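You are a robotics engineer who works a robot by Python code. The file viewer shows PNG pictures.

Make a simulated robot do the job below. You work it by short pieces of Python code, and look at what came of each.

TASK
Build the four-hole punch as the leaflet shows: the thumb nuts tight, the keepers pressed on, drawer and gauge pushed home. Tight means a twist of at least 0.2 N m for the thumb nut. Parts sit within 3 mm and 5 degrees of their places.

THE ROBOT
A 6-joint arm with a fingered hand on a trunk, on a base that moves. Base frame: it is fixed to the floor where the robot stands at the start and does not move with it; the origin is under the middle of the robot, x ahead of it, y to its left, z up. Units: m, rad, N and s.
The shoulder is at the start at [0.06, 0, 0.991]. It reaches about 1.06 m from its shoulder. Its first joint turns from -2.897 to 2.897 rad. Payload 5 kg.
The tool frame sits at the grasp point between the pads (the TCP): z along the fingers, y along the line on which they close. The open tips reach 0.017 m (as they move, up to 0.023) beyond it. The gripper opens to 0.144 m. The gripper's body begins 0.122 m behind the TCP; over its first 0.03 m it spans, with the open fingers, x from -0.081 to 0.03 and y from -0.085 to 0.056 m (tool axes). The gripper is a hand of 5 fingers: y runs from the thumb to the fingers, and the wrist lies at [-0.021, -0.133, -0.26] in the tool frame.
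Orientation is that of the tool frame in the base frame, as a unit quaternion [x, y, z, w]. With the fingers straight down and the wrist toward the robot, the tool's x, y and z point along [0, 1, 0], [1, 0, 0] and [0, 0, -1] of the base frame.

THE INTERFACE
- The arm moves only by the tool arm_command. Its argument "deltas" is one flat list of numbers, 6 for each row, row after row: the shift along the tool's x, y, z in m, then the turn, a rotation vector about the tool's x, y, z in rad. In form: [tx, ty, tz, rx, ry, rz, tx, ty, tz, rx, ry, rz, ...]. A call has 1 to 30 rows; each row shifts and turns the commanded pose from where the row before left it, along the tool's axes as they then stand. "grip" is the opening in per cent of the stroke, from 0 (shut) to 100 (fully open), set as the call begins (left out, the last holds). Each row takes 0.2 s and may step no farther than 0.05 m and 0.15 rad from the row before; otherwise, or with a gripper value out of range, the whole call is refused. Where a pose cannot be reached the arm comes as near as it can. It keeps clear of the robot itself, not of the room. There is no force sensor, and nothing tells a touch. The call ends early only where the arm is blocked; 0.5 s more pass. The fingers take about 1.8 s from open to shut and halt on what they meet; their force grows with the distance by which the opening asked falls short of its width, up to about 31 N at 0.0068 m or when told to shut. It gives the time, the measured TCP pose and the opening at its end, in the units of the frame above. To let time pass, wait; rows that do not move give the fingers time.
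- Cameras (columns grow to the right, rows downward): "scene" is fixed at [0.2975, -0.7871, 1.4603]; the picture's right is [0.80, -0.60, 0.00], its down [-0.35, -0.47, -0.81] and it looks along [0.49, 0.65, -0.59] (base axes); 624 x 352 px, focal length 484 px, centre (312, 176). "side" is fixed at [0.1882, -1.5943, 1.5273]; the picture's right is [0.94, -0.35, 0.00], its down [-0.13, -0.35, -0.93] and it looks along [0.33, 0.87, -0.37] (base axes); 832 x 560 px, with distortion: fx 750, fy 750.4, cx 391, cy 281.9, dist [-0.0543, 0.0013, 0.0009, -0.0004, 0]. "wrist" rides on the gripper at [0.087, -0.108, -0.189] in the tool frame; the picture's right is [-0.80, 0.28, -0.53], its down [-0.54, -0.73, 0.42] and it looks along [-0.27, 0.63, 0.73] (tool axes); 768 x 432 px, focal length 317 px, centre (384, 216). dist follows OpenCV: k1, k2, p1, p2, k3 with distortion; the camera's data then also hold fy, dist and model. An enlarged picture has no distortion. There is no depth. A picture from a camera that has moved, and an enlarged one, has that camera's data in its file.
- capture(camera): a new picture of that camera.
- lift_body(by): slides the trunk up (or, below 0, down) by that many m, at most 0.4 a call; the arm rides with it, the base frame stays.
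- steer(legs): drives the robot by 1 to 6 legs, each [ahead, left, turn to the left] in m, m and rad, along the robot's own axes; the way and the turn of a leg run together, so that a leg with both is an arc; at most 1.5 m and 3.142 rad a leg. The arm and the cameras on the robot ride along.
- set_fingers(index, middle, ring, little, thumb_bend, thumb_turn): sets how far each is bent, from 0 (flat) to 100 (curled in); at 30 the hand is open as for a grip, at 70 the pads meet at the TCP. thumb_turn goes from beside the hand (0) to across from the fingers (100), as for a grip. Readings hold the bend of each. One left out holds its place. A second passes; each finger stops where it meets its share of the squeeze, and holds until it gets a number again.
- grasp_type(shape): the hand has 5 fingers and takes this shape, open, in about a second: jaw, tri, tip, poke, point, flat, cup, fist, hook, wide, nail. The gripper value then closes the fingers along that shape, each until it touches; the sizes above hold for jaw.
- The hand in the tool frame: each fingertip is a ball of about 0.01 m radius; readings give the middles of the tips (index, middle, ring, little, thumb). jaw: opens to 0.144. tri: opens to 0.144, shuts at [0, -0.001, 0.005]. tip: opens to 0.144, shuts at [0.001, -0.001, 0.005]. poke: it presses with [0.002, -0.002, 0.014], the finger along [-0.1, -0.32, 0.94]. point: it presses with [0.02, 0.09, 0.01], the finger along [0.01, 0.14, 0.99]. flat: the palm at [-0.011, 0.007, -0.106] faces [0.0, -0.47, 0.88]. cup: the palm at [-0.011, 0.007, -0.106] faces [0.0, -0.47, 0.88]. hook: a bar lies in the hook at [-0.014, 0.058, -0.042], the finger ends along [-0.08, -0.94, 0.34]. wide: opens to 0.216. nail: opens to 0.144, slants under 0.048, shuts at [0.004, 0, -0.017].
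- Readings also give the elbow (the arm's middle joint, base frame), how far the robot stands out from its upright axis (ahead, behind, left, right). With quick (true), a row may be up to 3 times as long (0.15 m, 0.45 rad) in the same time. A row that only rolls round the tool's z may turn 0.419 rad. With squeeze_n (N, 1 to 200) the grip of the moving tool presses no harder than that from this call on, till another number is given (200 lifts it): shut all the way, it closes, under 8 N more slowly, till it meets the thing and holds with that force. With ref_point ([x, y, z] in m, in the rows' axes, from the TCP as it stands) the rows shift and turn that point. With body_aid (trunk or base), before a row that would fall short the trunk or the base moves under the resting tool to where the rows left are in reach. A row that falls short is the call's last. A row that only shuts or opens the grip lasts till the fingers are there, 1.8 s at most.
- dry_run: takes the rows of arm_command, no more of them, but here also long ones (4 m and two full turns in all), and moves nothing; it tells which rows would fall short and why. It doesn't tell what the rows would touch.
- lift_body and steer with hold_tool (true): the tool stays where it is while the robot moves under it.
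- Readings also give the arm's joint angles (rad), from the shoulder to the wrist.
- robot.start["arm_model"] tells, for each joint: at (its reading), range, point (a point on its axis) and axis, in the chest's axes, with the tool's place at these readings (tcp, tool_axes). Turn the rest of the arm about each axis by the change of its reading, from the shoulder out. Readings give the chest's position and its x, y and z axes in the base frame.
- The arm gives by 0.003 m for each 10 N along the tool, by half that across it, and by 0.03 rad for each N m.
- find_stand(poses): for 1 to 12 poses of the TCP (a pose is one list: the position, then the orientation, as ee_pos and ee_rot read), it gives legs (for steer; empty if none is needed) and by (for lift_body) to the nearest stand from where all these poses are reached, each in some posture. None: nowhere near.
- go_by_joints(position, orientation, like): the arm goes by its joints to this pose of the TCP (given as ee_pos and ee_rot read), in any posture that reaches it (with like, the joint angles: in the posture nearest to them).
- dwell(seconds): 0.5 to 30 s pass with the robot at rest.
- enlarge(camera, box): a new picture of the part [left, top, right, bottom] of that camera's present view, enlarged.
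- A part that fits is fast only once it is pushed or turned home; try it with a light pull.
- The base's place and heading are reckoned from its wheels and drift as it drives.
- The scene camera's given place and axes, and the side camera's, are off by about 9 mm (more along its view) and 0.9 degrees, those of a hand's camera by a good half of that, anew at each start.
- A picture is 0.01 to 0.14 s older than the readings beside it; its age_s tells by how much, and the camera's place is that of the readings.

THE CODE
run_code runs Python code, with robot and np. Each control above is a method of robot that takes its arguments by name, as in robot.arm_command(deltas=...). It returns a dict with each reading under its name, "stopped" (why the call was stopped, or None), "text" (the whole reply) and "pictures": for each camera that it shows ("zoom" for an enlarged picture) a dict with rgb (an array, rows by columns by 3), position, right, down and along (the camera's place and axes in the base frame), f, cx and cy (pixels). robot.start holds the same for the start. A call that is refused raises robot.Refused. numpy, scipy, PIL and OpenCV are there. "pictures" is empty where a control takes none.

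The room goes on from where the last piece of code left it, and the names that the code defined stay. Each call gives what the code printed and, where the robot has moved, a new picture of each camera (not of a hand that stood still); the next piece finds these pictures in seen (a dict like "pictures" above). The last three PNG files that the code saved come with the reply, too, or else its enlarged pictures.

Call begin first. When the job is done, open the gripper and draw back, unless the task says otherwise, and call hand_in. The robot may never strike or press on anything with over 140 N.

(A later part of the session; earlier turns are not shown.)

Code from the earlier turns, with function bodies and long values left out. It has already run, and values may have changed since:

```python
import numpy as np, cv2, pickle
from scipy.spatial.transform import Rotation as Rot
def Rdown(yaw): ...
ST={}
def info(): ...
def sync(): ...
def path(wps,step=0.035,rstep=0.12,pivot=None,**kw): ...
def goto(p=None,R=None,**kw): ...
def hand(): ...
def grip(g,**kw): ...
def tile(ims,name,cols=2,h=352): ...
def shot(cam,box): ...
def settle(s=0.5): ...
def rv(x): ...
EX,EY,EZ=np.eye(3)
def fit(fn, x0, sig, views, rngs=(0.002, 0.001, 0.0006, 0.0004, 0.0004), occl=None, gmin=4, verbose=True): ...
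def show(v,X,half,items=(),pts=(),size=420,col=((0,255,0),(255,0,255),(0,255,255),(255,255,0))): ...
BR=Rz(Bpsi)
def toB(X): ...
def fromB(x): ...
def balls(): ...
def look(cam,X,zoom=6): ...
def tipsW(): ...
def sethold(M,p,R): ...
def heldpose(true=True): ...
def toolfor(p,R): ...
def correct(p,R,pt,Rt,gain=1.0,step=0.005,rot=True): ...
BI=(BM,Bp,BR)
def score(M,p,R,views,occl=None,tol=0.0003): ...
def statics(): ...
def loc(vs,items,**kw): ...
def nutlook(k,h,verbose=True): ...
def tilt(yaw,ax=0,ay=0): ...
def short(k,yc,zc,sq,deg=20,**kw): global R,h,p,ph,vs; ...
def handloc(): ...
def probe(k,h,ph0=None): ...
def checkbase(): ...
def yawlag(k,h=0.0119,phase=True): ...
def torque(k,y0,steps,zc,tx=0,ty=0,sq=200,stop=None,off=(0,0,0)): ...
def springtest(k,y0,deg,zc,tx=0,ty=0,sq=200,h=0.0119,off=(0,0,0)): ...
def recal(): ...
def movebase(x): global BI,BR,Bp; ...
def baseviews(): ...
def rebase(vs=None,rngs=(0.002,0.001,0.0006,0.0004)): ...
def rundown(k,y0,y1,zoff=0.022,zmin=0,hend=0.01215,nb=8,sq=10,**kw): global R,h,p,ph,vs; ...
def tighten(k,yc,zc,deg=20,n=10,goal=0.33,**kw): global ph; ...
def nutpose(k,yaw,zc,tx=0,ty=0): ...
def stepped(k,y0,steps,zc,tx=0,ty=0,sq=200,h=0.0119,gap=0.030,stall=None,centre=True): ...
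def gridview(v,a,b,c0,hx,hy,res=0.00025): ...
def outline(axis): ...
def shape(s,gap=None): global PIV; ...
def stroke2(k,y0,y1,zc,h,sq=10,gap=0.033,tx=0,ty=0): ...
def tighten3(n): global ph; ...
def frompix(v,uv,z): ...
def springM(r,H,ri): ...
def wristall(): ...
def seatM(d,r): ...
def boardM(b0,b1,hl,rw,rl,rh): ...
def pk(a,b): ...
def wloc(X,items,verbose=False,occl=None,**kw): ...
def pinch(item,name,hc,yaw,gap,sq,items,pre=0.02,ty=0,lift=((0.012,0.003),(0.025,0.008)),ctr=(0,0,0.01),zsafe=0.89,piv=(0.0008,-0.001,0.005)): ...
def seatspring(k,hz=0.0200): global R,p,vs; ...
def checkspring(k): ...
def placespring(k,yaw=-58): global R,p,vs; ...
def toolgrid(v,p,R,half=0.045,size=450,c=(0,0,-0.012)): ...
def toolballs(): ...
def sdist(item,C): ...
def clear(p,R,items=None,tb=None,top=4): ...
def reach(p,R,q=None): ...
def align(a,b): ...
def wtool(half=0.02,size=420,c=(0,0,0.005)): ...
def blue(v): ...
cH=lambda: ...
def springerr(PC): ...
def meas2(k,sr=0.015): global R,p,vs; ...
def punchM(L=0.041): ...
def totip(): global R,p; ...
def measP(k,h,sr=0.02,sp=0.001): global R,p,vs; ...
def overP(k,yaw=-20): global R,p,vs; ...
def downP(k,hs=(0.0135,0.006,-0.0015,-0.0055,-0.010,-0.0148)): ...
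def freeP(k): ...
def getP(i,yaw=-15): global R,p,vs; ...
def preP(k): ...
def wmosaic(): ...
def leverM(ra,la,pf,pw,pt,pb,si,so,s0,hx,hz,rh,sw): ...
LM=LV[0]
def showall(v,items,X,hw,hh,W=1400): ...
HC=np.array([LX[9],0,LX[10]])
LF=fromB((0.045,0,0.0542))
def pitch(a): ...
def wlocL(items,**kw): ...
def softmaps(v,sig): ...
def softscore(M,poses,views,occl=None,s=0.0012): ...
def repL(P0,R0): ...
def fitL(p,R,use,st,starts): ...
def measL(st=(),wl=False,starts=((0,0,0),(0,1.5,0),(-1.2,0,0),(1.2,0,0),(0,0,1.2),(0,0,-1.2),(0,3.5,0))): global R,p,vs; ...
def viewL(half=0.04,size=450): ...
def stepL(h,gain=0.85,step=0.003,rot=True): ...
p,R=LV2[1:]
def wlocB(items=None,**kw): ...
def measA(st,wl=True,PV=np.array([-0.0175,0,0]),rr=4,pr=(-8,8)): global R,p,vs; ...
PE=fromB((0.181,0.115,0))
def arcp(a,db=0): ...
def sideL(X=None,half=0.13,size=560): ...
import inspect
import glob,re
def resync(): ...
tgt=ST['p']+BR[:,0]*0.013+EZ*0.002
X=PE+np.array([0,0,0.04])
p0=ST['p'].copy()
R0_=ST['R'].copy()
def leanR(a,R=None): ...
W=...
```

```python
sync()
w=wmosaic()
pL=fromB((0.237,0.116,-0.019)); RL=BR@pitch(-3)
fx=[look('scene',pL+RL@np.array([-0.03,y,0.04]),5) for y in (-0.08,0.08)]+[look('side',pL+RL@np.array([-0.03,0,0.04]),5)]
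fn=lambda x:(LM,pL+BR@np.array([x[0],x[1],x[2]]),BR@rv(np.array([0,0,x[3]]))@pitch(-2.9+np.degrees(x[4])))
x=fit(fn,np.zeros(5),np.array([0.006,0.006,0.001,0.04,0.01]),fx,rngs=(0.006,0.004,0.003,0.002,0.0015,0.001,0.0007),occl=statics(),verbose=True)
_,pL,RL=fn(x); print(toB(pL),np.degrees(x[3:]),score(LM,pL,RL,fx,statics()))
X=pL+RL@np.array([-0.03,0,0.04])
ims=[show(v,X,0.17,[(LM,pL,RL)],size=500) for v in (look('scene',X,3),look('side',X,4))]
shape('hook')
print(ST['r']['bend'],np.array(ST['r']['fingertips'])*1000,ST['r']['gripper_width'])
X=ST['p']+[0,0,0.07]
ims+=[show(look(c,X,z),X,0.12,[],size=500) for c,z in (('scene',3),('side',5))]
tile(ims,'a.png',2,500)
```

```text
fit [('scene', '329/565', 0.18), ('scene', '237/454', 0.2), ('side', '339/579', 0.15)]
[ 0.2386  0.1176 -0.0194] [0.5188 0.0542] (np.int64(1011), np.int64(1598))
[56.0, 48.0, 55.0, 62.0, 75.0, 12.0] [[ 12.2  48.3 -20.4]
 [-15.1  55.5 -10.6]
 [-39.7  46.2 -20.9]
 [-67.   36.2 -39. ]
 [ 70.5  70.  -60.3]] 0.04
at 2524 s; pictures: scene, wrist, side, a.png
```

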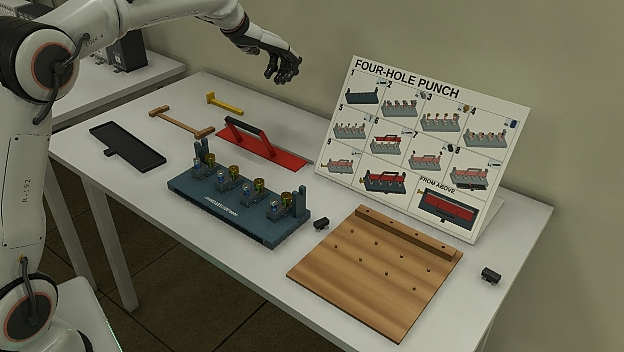

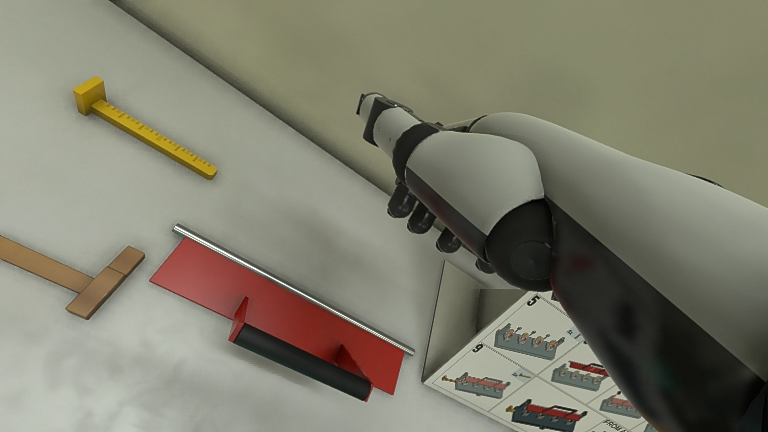

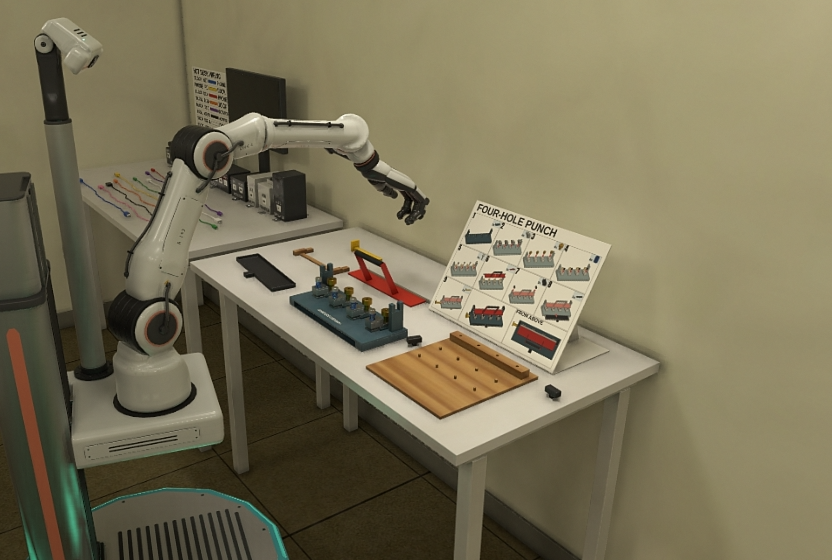

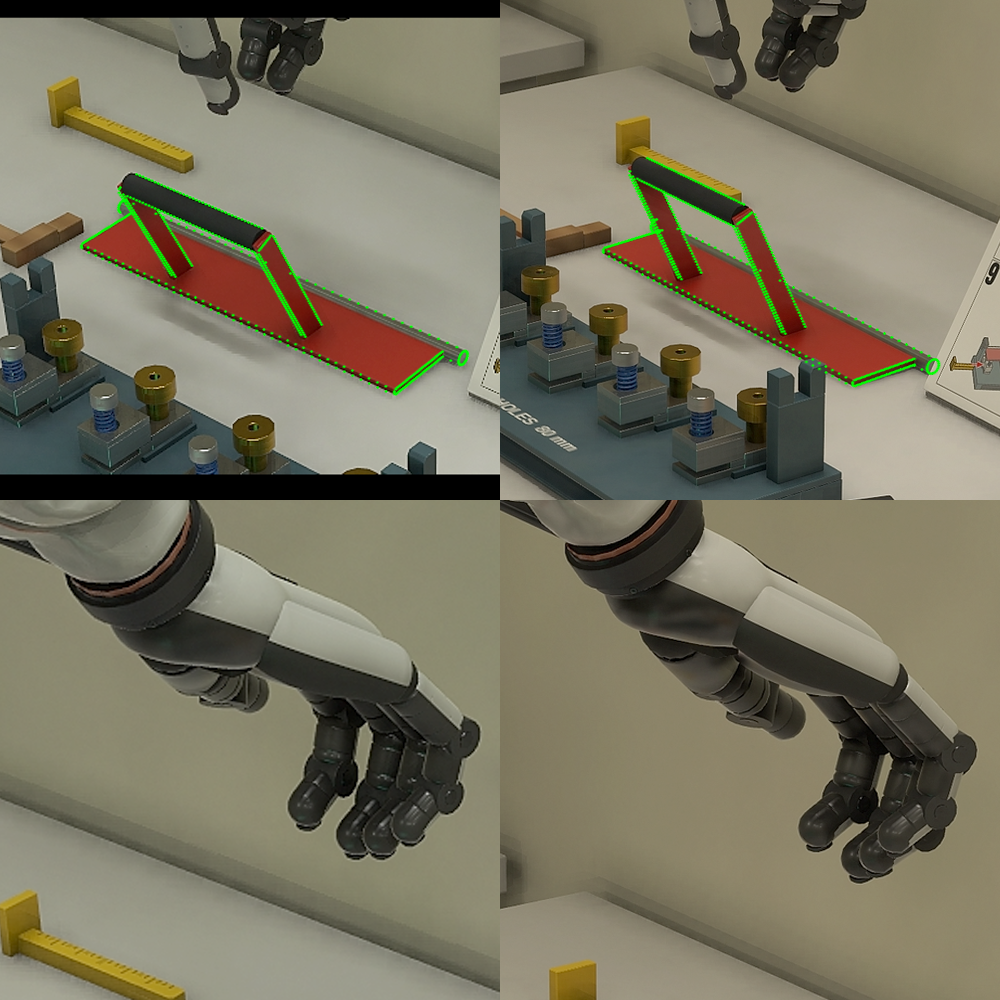

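```python
PL_=(pL.copy(),RL.copy())
cam=np.array([0.1882,-1.5943,1.5273]); P=np.array([0.78,0.20,0.95])
d=P+[0,0,0.05]-cam; d/=np.linalg.norm(d)
zz=-EZ-d*(d@-EZ); zz/=np.linalg.norm(zz); Rv=np.c_[d,np.cross(zz,d),zz]
print(Rv,reach(P,Rv)[1:])
goto(P,Rv); settle()
def prof(x0=0.0,size=480):
    X=ST['p']+ST['R']@np.array([x0,0.04,-0.06]); v=look('side',X,6)
    pts=[ST['p']+ST['R']@np.array([x0,y,z]) for y in np.arange(-0.02,0.111,0.02) for z in np.arange(-0.12,0.021,0.02)]
    return show(v,X,0.085,[],pts=pts+list(tipsW()),size=size)
ims=[]; HK={}
for g in (100,70,45,20,0):
    grip(g,squeeze_n=10); settle(0.8)
    HK[g]=np.array(ST['r']['fingertips'])*1000
    print(g,ST['r']['bend'],ST['r']['gripper_width'],HK[g].round(1).tolist())
    ims.append(prof())
tile(ims,'a.png',3,480)
```

```text
[[ 0.3017  0.9497 -0.0842]
 [ 0.9147 -0.3132 -0.2553]
 [-0.2688 -0.     -0.9632]] (np.float64(3.476912669670852e-07), np.float64(0.0706849978617756))
100 [59.0, 52.0, 58.0, 67.0, 76.0, 13.0] 0.04 [[11.4, 46.4, -23.8], [-14.9, 53.3, -14.3], [-40.1, 43.5, -23.2], [-66.4, 30.0, -43.0], [70.1, 68.6, -58.9]]
70 [75.0, 73.0, 74.0, 77.0, 74.0, 13.0] 0.0281 [[10.5, 26.2, -35.4], [-15.5, 29.4, -29.5], [-38.9, 22.3, -36.6], [-64.1, 13.1, -54.2], [70.8, 68.5, -58.8]]
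45 [81.0, 80.0, 80.0, 81.0, 83.0, 13.0] 0.0199 [[9.2, 14.9, -47.8], [-14.5, 16.8, -42.1], [-38.3, 10.6, -48.1], [-63.0, 7.6, -63.1], [55.2, 75.0, -62.1]]
20 [89.0, 87.0, 87.0, 87.0, 81.0, 13.0] 0.0099 [[10.5, 7.1, -63.3], [-13.7, 9.4, -57.9], [-38.4, 4.3, -64.8], [-62.2, 1.2, -75.0], [57.6, 75.2, -61.9]]
0 [94.0, 93.0, 93.0, 92.0, 82.0, 13.0] 0.0038 [[10.1, 3.4, -72.7], [-14.7, 2.7, -69.0], [-38.5, -2.3, -75.0], [-61.5, -3.6, -83.3], [55.3, 75.1, -62.3]]
at 2535 s; pictures: scene, wrist, side, a.png
```

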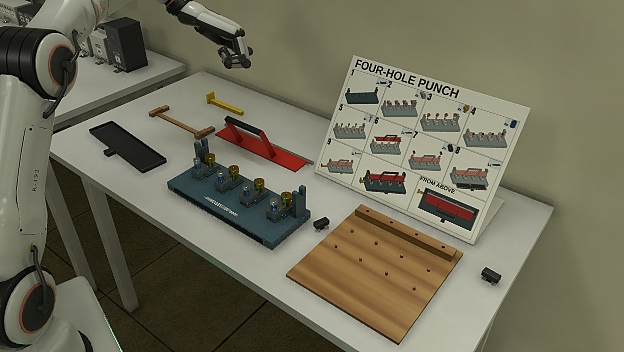

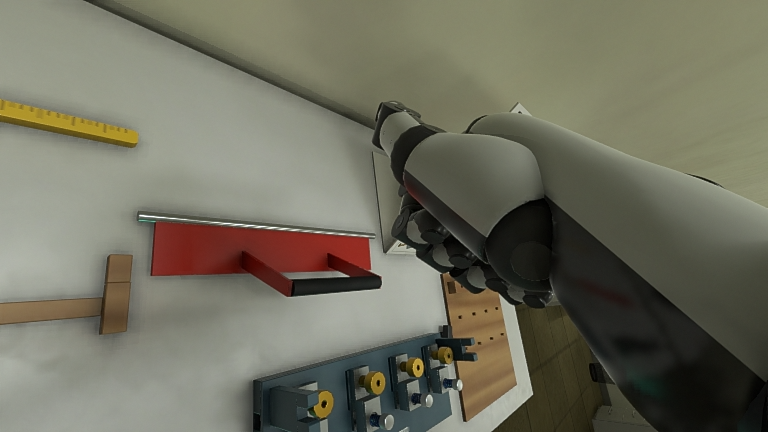

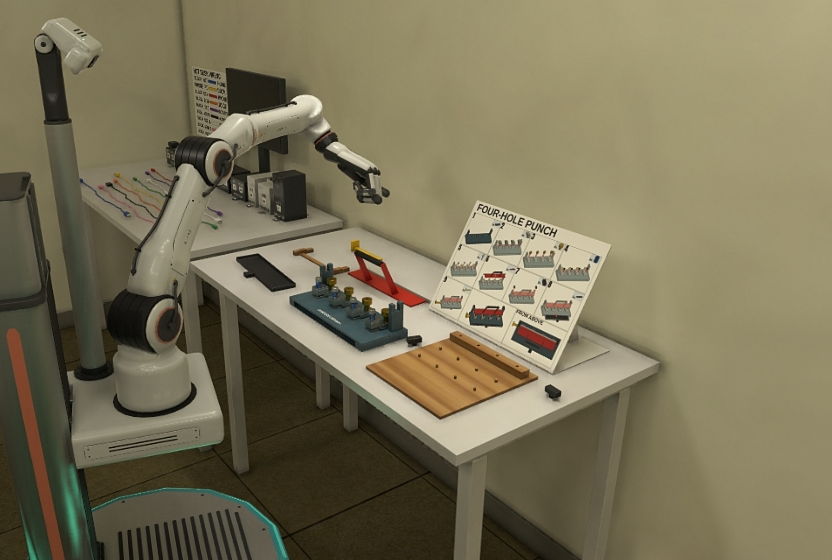

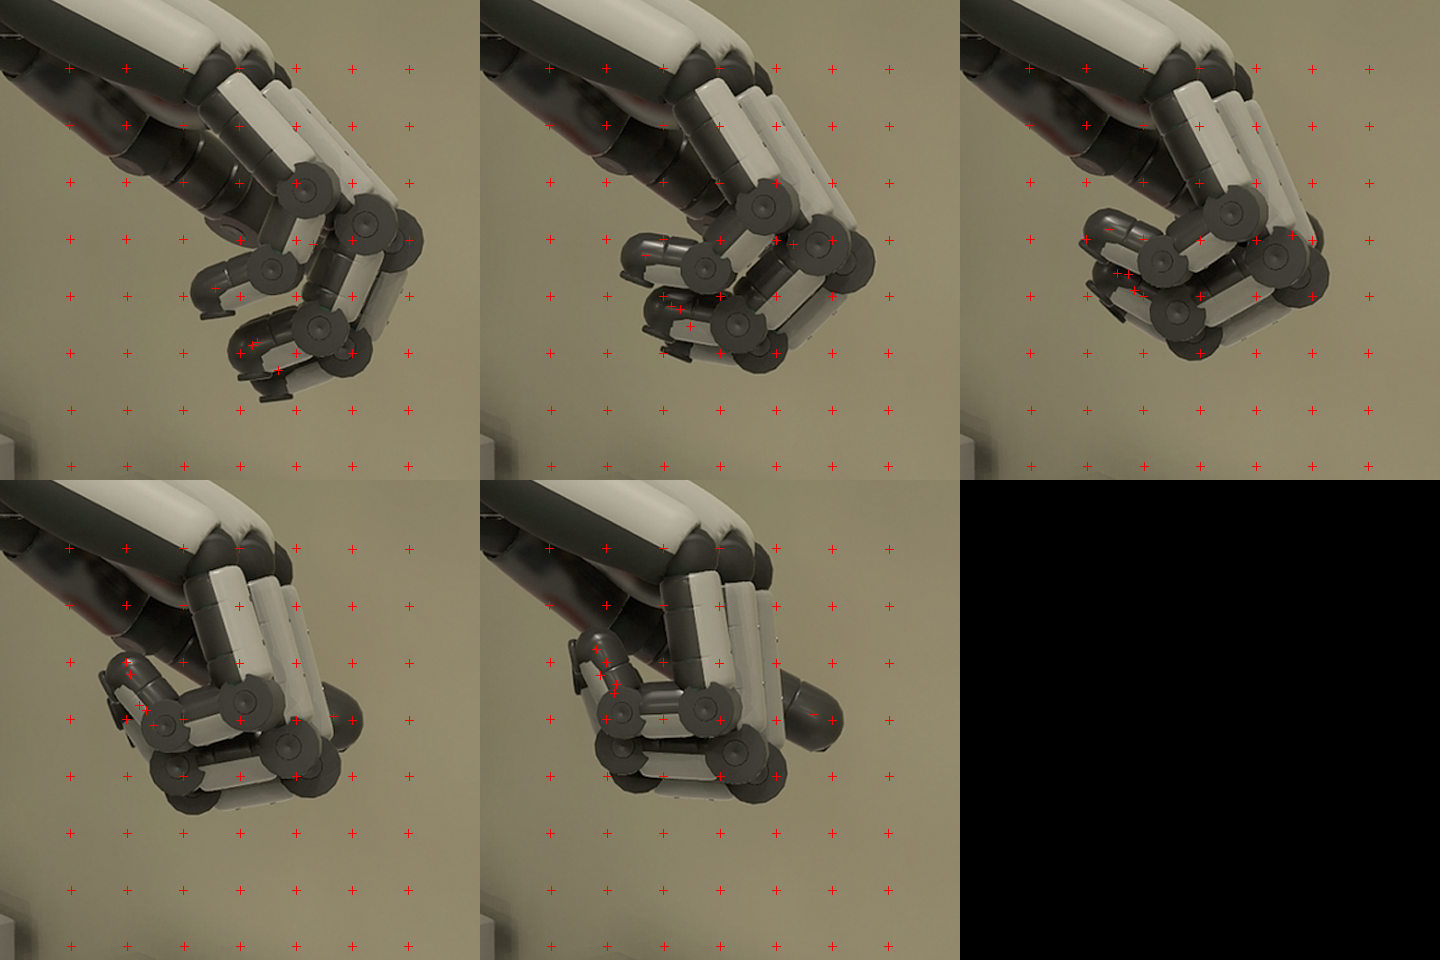

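```python
grip(70,squeeze_n=200); settle(1.0); print(ST['r']['bend'],(np.array(ST['r']['fingertips'])*1000).round(1).tolist())
Vi=np.array([10.3,44.8,-48.4])/1000; Vl=np.array([-64,28.8,-69])/1000
u=(Vi-Vl)/np.linalg.norm(Vi-Vl); up=np.array([0,-0.27,-0.96]); up-=u*(u@up); up/=np.linalg.norm(up)
HB=np.c_[np.cross(u,up),u,up]   # bar frame (back,left,up) in tool axes
Vc=(Vi+Vl)/2
def hookpose(C,Rb=BR,lean=0,up_=0):
    R_=Rb@rv(np.array([0,np.radians(lean),0]))@HB.T
    return C-EZ*up_-R_@Vc,R_
FJ={'i':[(10,45,-122),(10,78,-57),(10.3,50,-28),(10.5,26.2,-35.4)],'m':[(-15,48,-120),(-15,84,-52.5),(-15,54,-21.4),(-15.5,29.4,-29.5)],
    'r':[(-39,42,-120),(-39,74.7,-58),(-39,46.5,-29.5),(-38.9,22.3,-36.6)],'l':[(-64,33,-122),(-64,55.6,-71),(-64,35,-49.6),(-64.1,13.1,-54.2)],
    't':[(25,-25,-135),(48,25,-88),(62,50,-68),(70.8,68.5,-58.8)]}
HTB=[]
for k,J in FJ.items():
    J=np.array(J)/1000
    for a,b in zip(J[:-1],J[1:]):
        for s in np.linspace(0,1,6): HTB.append((a+(b-a)*s,0.0098 if k!='t' else 0.013))
for x_ in (-60,-35,-10,15):
    for y_,z_ in ((20,-113),(-5,-120),(-30,-135)): HTB.append((np.array([x_,y_,z_])/1000,0.014))
def hclear(p_,R_,items):
    c=np.array([b[0] for b in HTB]); r=np.array([b[1] for b in HTB]); C=p_+c@R_.T; o=[]
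    for n,it in items.items():
        d=sdist(it,C)-r; i=d.argmin(); o.append((round(float(d[i]*1000),1),n,tuple(int(x) for x in (c[i]*1000).round())))
    return sorted(o)[:2]
pL,RL=PL_; C0=pL+RL@HC; Rb0=BR@rv(np.array([0,0,np.radians(0.5)]))
print('handle',toB(C0))
for db,dz in ((0.06,0.08),(0.05,0.014),(0.035,0.014),(0.02,0.014),(0.01,0.014),(0,0.014),(0,0.007),(0,0)):
    P,R_=hookpose(C0+BR[:,0]*db-EZ*(dz if dz<0.05 else -dz),Rb0); q,e,s=reach(P,R_)
    print(db,dz,toB(P).round(3),round(e,4),round(s,3),np.round(q,2),hclear(P,R_,dict(L=(LM,pL,RL),B=BI)))
for pt,h in ((30,0.04),(30,0),(15,0),(0,0)):
    C=LF+[0,0,h]+BR@pitch(pt)@HC
    for ln in (0,8):
        P,R_=hookpose(C,BR,ln); q,e,s=reach(P,R_); print(pt,h,ln,toB(P).round(3),round(e,4),round(s,3),np.round(q,2))
print(R_)
```

```text
[75.0, 73.0, 74.0, 77.0, 75.0, 13.0] [[9.3, 24.6, -35.5], [-15.0, 29.4, -28.7], [-37.2, 21.4, -36.0], [-63.3, 12.7, -55.4], [69.5, 69.0, -58.3]]
handle [0.1564 0.1169 0.072 ]
0.06 0.08 [0.162 0.15  0.114] 0.0 0.094 [-0.35  0.44  0.    1.33  0.05  1.16 -0.46] [(54.7, 'L', (-39, 22, -37)), (142.2, 'B', (-16, 29, -30))]
0.05 0.014 [0.152 0.15  0.02 ] 0.0 0.099 [-0.36  0.47  0.    1.52  0.2   0.92 -0.49] [(13.2, 'L', (10, 26, -35)), (113.3, 'B', (10, 26, -35))]
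0.035 0.014 [0.137 0.15  0.02 ] 0.0 0.1 [-0.36  0.42  0.    1.58  0.21  0.9  -0.5 ] [(6.6, 'L', (10, 36, -32)), (98.3, 'B', (10, 26, -35))]
0.02 0.014 [0.122 0.15  0.02 ] 0.0 0.1 [-0.36  0.38  0.    1.64  0.22  0.88 -0.5 ] [(1.0, 'L', (10, 50, -28)), (83.3, 'B', (10, 26, -35))]
0.01 0.014 [0.112 0.15  0.02 ] 0.0 0.099 [-0.36  0.36  0.    1.68  0.23  0.86 -0.5 ] [(1.2, 'L', (10, 56, -34)), (73.3, 'B', (10, 26, -35))]
0 0.014 [0.102 0.15  0.02 ] 0.0 0.099 [-0.36  0.33  0.    1.72  0.24  0.85 -0.5 ] [(1.4, 'L', (10, 61, -40)), (63.3, 'B', (10, 26, -35))]
0 0.007 [0.102 0.15  0.027] 0.0 0.1 [-0.36  0.32  0.    1.71  0.23  0.87 -0.5 ] [(1.5, 'L', (10, 56, -34)), (63.3, 'B', (10, 26, -35))]
0 0 [0.102 0.15  0.034] 0.0 0.101 [-0.36  0.32  0.    1.7   0.22  0.88 -0.49] [(-0.5, 'L', (-64, 43, -58)), (63.3, 'B', (10, 26, -35))]
30 0.04 0 [-0.029  0.033  0.177] 0.0 0.128 [-0.11 -0.12  0.    1.86  0.08  1.31 -0.74]
30 0.04 8 [-0.034  0.033  0.185] 0.0 0.124 [-0.12 -0.04  0.    1.74 -0.05  1.5  -0.72]
30 0 0 [-0.029  0.033  0.137] 0.0 0.124 [-0.11 -0.11  0.    1.95  0.14  1.2  -0.75]
30 0 8 [-0.034  0.033  0.145] 0.0 0.127 [-0.12 -0.03  0.    1.83  0.01  1.39 -0.72]
15 0 0 [-0.06   0.033  0.128] 0.0 0.119 [-0.1  -0.19  0.    2.05  0.15  1.19 -0.77]
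15 0 8 [-0.064  0.033  0.136] 0.0 0.133 [-0.11 -0.11  0.    1.93  0.02  1.36 -0.73]
0 0 0 [-0.087  0.033  0.111] 0.0 0.112 [-0.08 -0.26  0.    2.15  0.17  1.16 -0.8 ]
0 0 8 [-0.092  0.033  0.119] 0.0 0.132 [-0.1  -0.17  0.    2.04  0.05  1.32 -0.75]
[[-0.3356  0.8274 -0.4502]
 [ 0.8862  0.4394  0.147 ]
 [ 0.3195 -0.3496 -0.8807]]
at 2537 s; pictures: scene, wrist, side
```

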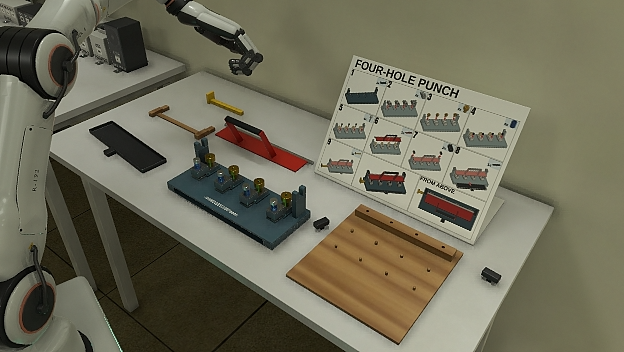

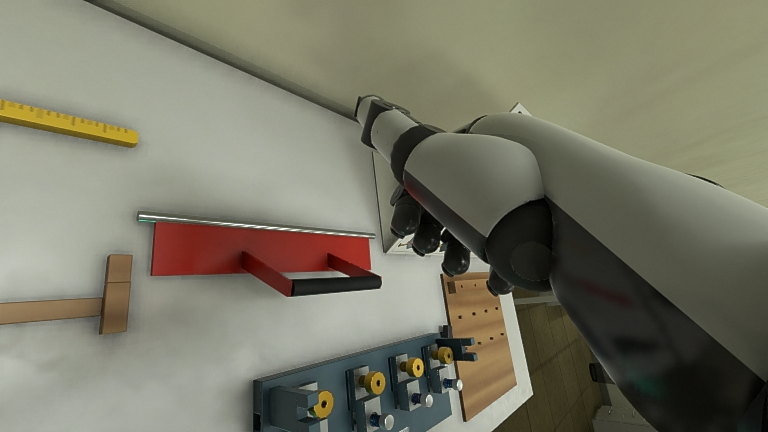

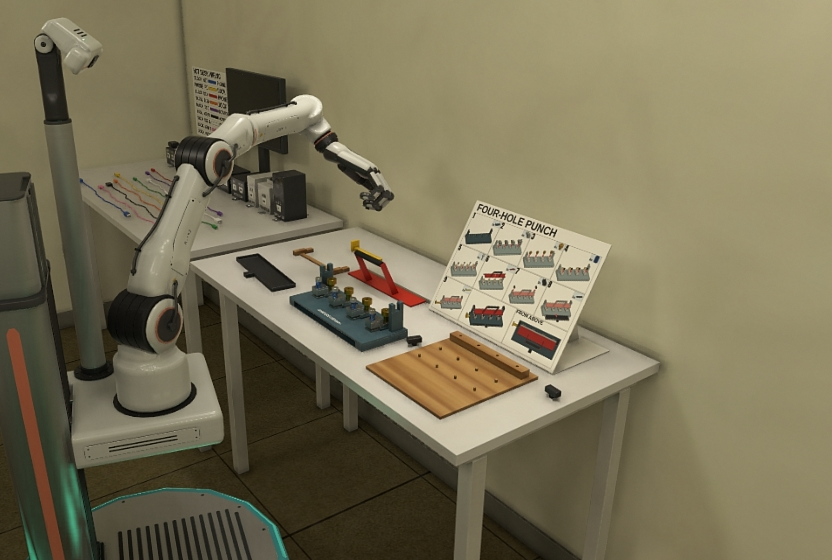

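```python
c=np.array([b[0] for b in HTB]); r=np.array([b[1] for b in HTB]); cb=(c-Vc)@HB
m=(cb[:,2]-r<0.010)&(np.arange(len(c))<72)
print('lateral extent',((cb[m,1]-r[m]).min()*1000).round(1),((cb[m,1]+r[m]).max()*1000).round(1))
sh=((cb[m,1]-r[m]).min()+(cb[m,1]+r[m]).max())/2
Vc=Vc+u*sh; print(sh,Vc, (Vi-Vc)@u,(Vl-Vc)@u)
for db,dz in ((0.05,0.014),(0.035,0.014),(0.02,0.014),(0.01,0.014),(0,0.014),(0,0.007),(0,0)):
    P,R_=hookpose(C0+BR[:,0]*db-EZ*dz,Rb0); print(db,dz,hclear(P,R_,dict(L=(LM,pL,RL))))
sync()
P1,R1=hookpose(C0+BR[:,0]*0.06+EZ*0.09,Rb0); P2,_=hookpose(C0+BR[:,0]*0.055-EZ*0.014,Rb0)
path([(P1,R1)]); path([(P2,R1)],step=0.015); settle(); info()
X=C0+BR[:,0]*0.02
hp=lambda: [ST['p']+ST['R']@v for v in (Vi,Vl,Vc)]+list(tipsW())
tile([show(look(c,X,z),X,0.1,[(LM,pL,RL)],pts=hp(),size=600) for c,z in (('scene',4),('side',6))],'a.png',2,600)
```

```text
lateral extent -51.4 55.6
0.0020709761139120833 [-0.0249  0.0372 -0.0582] 0.03730176191635449 -0.041443714144178655
0.05 0.014 [(11.9, 'L', (-64, 13, -54))]
0.035 0.014 [(5.5, 'L', (-64, 13, -54))]
0.02 0.014 [(3.0, 'L', (10, 50, -28))]
0.01 0.014 [(3.2, 'L', (10, 56, -34))]
0 0.014 [(3.5, 'L', (10, 61, -40))]
0 0.007 [(3.5, 'L', (10, 56, -34))]
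0 0 [(-0.5, 'L', (-64, 43, -58))]
t 2541.1 p [0.788  0.186  0.7926] yaw 28.00 z [-0.3242  0.1746 -0.9297] w 0.0282 q [-0.356, 0.478, 0.0, 1.503, 0.194, 0.92, -0.492] chest [0.1534, -0.1443, 0.8892]
at 2541 s; pictures: scene, wrist, side, a.png
```

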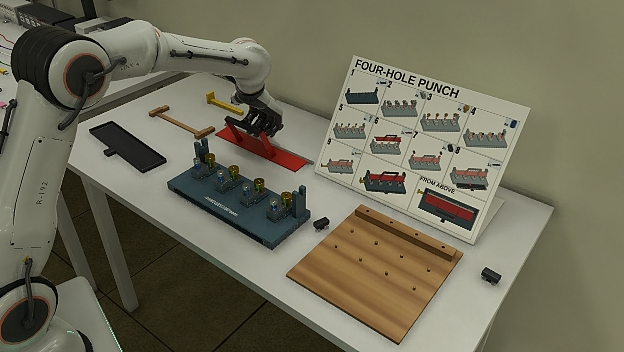

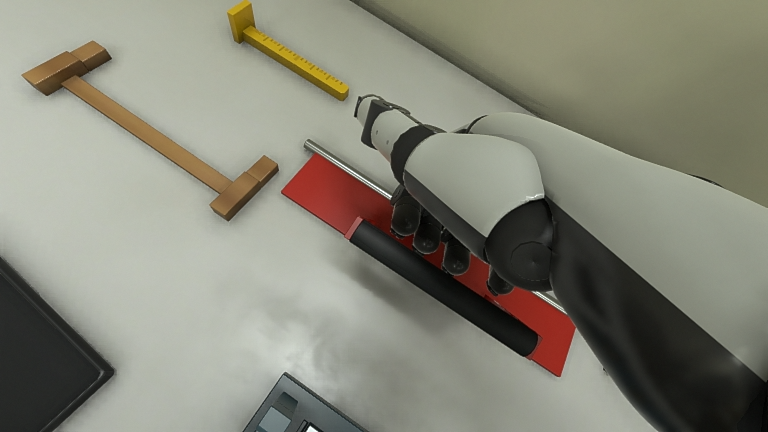

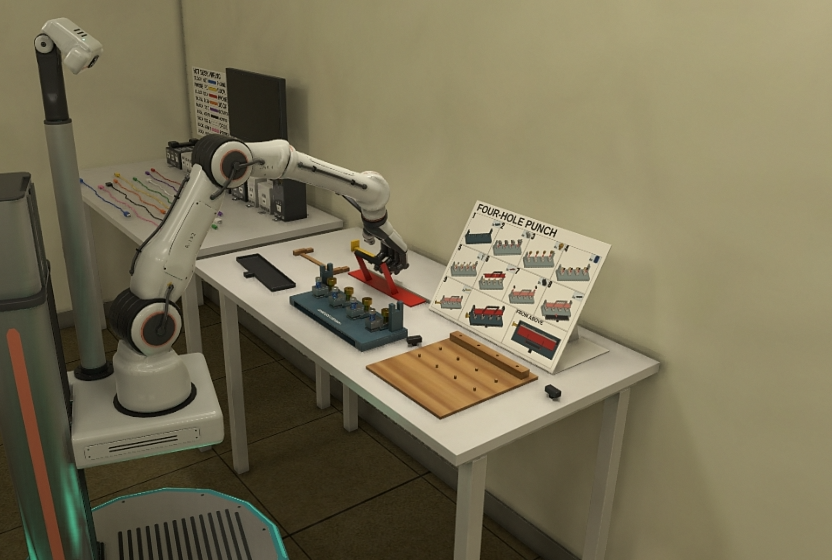

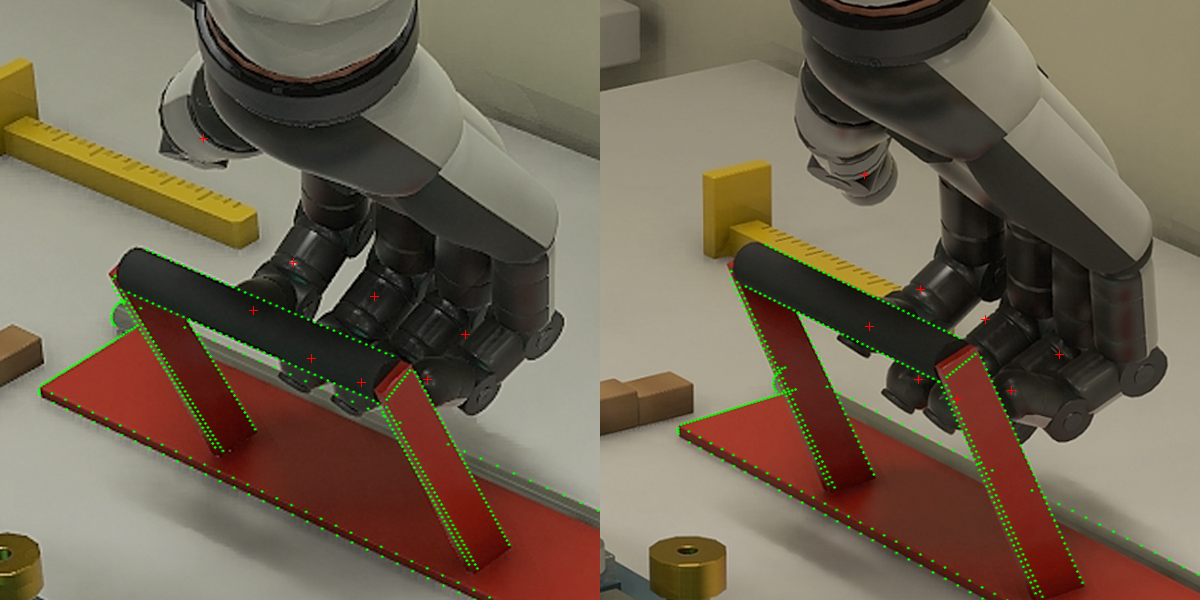

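```python
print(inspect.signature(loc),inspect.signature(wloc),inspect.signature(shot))
w=[shot('wrist',[260,130,420,260]),shot('wrist',[420,250,600,390])]
for v in w: v['balls']=balls()
loc(w,[(LM,pL,RL)],verbose=True)
print(((ST['tp']+ST['tR']@Vc-C0)@BR*1000).round(1), np.degrees(Rot.from_matrix(BR.T@ST['tR']@R1.T@BR).as_rotvec()).round(2))
ims=[show(w[0],pL+RL@np.array([-0.04,0.1,0.03]),0.07,[(LM,pL,RL)],size=500),show(w[1],pL+RL@np.array([-0.05,-0.07,0.05]),0.07,[(LM,pL,RL)],size=500)]
tile(ims,'a.png',2,500)
```

```text
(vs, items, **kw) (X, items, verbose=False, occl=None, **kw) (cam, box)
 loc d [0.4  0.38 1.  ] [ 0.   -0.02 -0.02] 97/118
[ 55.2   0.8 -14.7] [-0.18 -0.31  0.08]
at 2541 s; pictures: a.png
```

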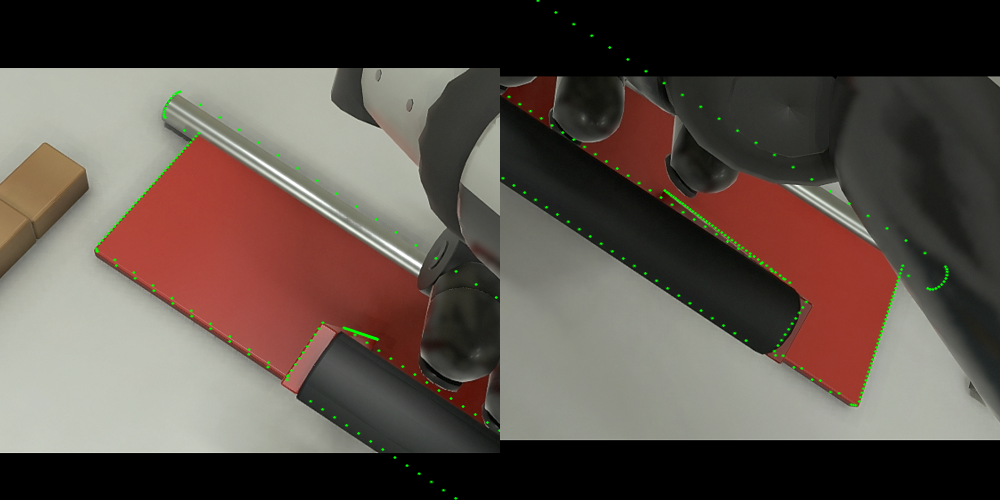

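```python
resync()
path([(hookpose(C0+BR[:,0]*db-EZ*dz,Rb0)[0],R1) for db,dz in ((0.03,0.015),(0.008,0.014),(0.002,0.010),(0.0,0.004))],step=0.006); settle(); info(); hand()
X=C0+BR[:,0]*0.02
tile([show(look(c,X,z),X,0.12,[(LM,pL,RL)],pts=hp(),size=600) for c,z in (('scene',4),('side',6))],'a.png',2,600)
```

```text
t 2544.8 p [0.7343 0.17   0.8028] yaw 28.10 z [-0.3367  0.1757 -0.9251] w 0.0281 q [-0.361, 0.325, 0.0, 1.698, 0.223, 0.883, -0.499] chest [0.1533, -0.1443, 0.8892]
w 0.0281 bend [75.0, 73.0, 74.0, 77.0, 75.0, 13.0] idx [0.0103, 0.026, -0.036] mid [-0.015, 0.0294, -0.0287] th [0.0695, 0.069, -0.0583]
at 2545 s; pictures: scene, wrist, side, a.png
```

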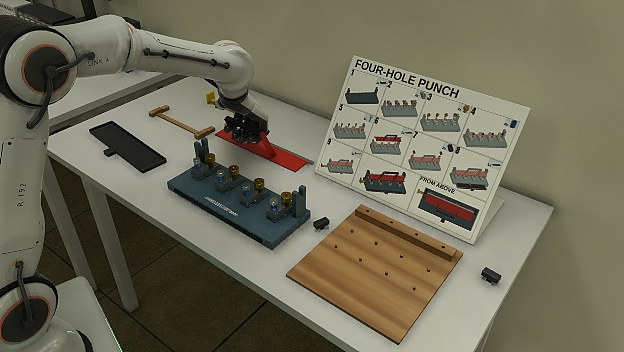

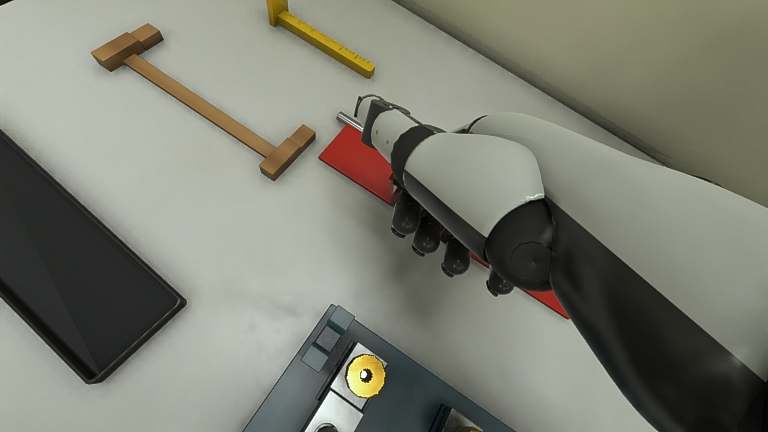

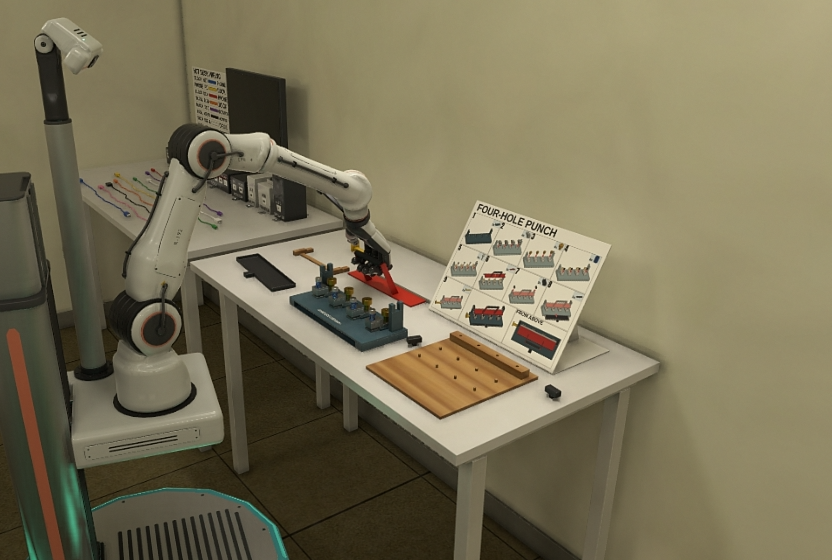

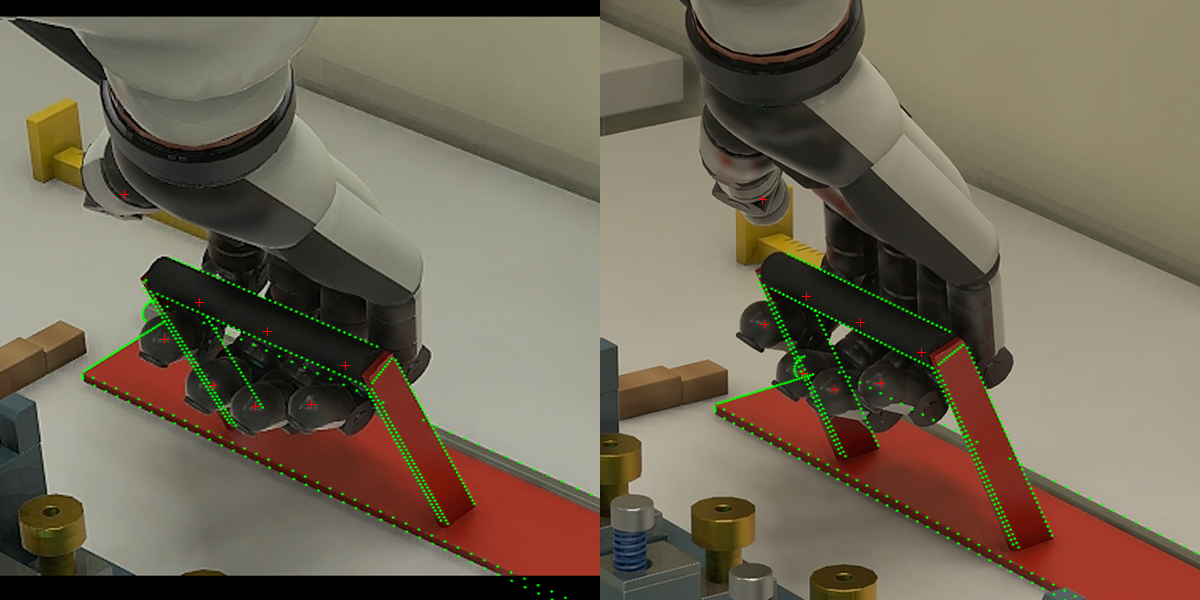

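```python
Ca=lambda a,ax=None,Rb=None: (pL if ax is None else ax)+(Rb0 if Rb is None else Rb)@pitch(a)@HC
path([(hookpose(Ca(a),Rb0)[0],R1) for a in np.arange(-3,28.1,3.1)],step=0.004); settle(); hand()
X=Ca(28)-EZ*0.05
ims=[show(look(c,X,z),X,0.17,[(LM,pL,Rb0@pitch(28))],size=600) for c,z in (('scene',3),('side',4))]
path([(hookpose(Ca(28)+EZ*0.014,Rb0)[0],R1)],step=0.002); settle(1.5); hand()
ims+=[show(look(c,X,z),X,0.17,[(LM,pL+EZ*0.014,Rb0@pitch(28))],size=600) for c,z in (('scene',3),('side',4))]
tile(ims,'a.png',2,600)
```

```text
w 0.0284 bend [75.0, 73.0, 74.0, 77.0, 75.0, 13.0] idx [0.01, 0.0258, -0.036] mid [-0.015, 0.0294, -0.0287] th [0.0695, 0.069, -0.0583]
w 0.0282 bend [75.0, 73.0, 74.0, 77.0, 75.0, 13.0] idx [0.0112, 0.0261, -0.0361] mid [-0.015, 0.0294, -0.0287] th [0.0695, 0.069, -0.0583]
at 2553 s; pictures: scene, wrist, side, a.png
```

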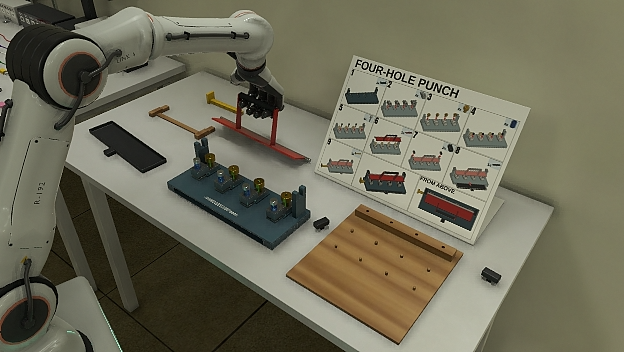

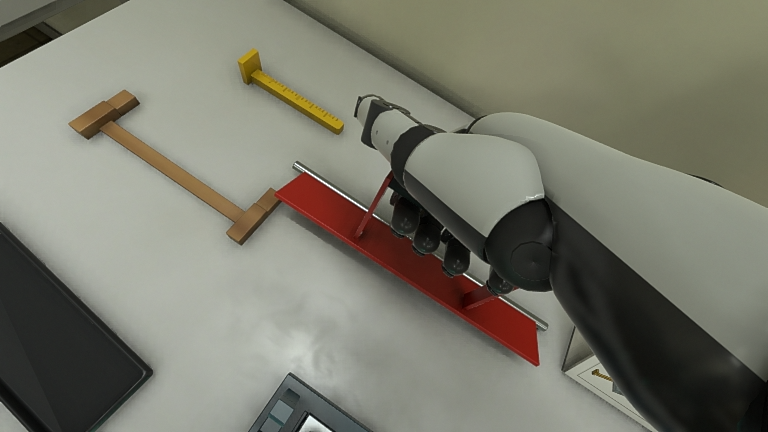

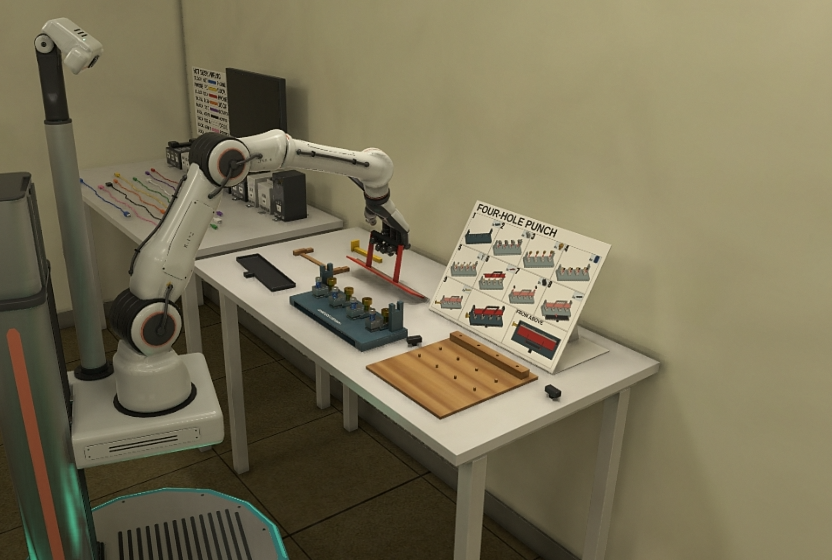

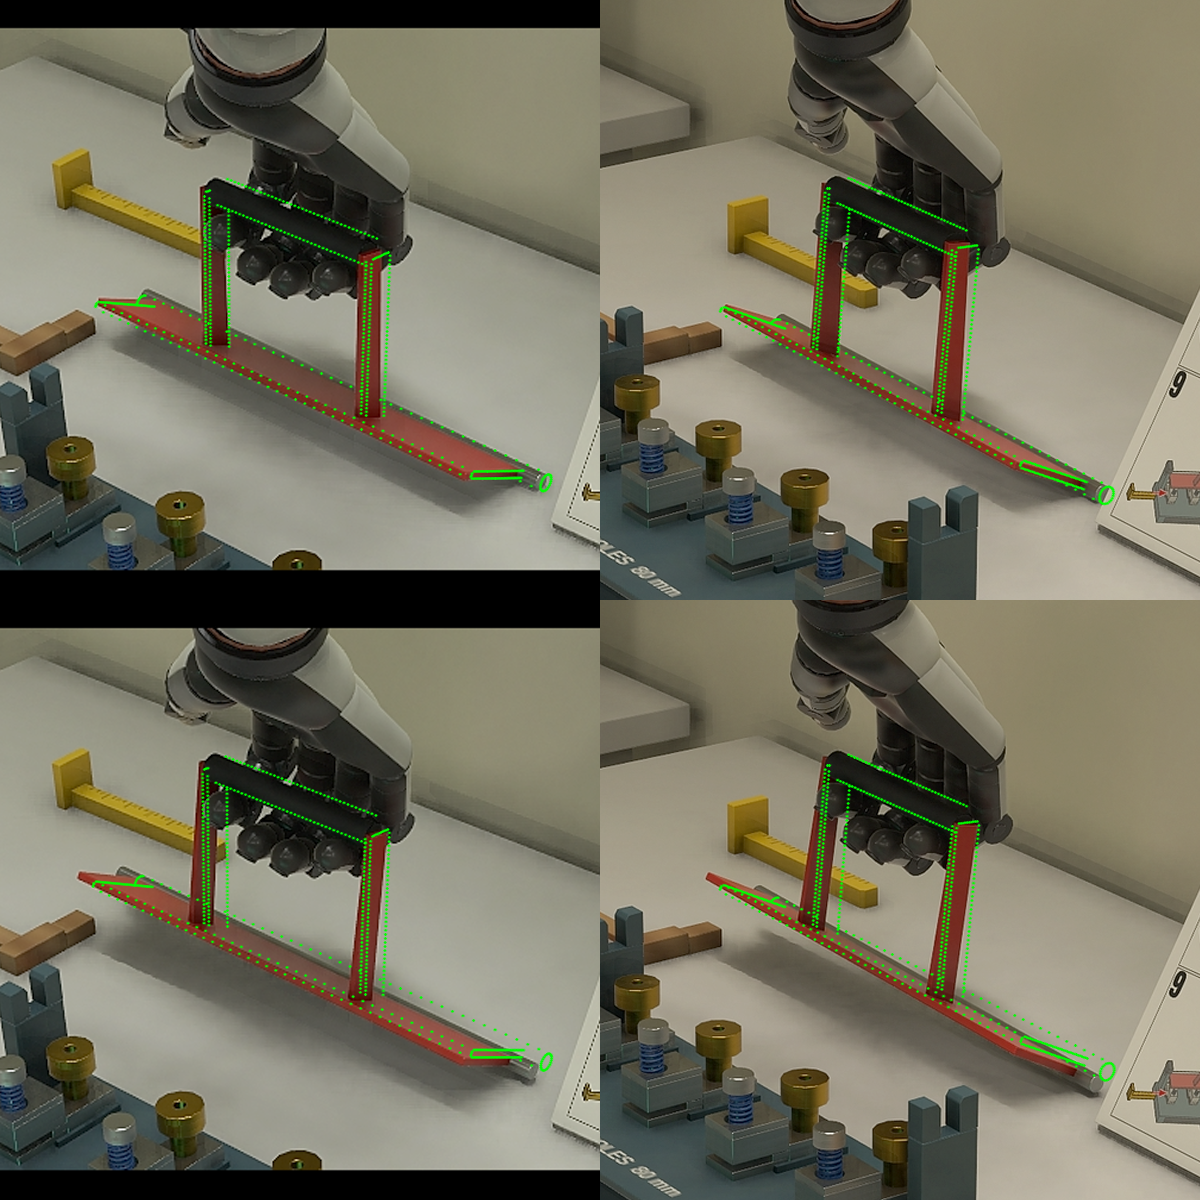

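```python
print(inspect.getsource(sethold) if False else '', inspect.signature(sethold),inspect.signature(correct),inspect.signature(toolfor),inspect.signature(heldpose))
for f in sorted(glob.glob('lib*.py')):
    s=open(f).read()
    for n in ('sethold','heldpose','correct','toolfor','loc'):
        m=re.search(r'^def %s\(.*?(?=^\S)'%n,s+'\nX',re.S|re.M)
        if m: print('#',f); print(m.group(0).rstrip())
ST.update(tp=ST['p'].copy(),tR=ST['R'].copy())
Cn=Ca(28)+EZ*0.014; Rn=rv(BR[:,0]*np.radians(2.5))@Rb0@pitch(30)
sethold(LM,Cn-Rn@HC,Rn)
measA(statics(),wl=False,PV=HC,rr=3,pr=(-6,6))
X=p+R@np.array([-0.03,0,0.04])
v=wmosaic()
tile([show(look(c,X,z),X,0.17,[(LM,p,R)],size=600) for c,z in (('scene',3),('side',4))],'a.png',2,600)
```

```text
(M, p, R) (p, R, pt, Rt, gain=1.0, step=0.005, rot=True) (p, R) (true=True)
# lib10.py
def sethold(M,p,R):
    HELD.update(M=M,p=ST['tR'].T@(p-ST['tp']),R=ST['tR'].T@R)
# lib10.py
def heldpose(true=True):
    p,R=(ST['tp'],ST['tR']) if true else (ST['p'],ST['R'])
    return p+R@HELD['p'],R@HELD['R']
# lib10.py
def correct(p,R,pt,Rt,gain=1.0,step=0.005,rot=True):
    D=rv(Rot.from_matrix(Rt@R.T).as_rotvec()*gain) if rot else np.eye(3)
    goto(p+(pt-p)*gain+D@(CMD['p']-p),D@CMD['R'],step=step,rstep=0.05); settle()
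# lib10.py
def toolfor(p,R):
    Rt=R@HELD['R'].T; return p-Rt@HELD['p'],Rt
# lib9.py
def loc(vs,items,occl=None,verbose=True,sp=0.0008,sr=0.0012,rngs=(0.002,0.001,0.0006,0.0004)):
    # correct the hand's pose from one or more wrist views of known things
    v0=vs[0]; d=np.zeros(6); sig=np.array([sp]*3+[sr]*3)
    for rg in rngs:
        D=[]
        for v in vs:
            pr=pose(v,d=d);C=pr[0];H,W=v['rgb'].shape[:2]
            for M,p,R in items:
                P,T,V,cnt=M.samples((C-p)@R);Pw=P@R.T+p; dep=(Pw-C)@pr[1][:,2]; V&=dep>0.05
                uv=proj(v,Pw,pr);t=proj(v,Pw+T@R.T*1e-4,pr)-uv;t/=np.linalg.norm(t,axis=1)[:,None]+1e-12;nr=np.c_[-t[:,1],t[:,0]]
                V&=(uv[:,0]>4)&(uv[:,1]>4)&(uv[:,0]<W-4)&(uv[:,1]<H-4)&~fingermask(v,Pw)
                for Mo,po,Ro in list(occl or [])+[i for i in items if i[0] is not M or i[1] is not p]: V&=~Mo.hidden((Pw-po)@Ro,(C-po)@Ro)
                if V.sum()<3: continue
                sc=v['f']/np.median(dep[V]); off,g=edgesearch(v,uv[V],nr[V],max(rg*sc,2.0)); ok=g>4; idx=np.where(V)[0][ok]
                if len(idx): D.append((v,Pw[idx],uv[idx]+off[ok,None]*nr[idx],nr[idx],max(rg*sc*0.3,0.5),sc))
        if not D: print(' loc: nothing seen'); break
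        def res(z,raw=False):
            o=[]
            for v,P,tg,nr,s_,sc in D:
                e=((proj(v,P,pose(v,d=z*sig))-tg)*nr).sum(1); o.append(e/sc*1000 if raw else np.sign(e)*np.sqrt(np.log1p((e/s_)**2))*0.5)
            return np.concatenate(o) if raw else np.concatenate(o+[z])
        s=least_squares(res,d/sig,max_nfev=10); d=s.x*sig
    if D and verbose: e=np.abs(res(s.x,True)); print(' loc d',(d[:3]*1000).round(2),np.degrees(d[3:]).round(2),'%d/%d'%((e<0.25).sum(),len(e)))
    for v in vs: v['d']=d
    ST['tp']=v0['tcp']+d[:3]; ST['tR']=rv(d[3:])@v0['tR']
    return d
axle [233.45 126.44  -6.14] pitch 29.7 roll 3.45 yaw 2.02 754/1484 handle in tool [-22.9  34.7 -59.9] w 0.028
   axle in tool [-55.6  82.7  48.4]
at 2554 s; pictures: scene, wrist, side, a.png
```

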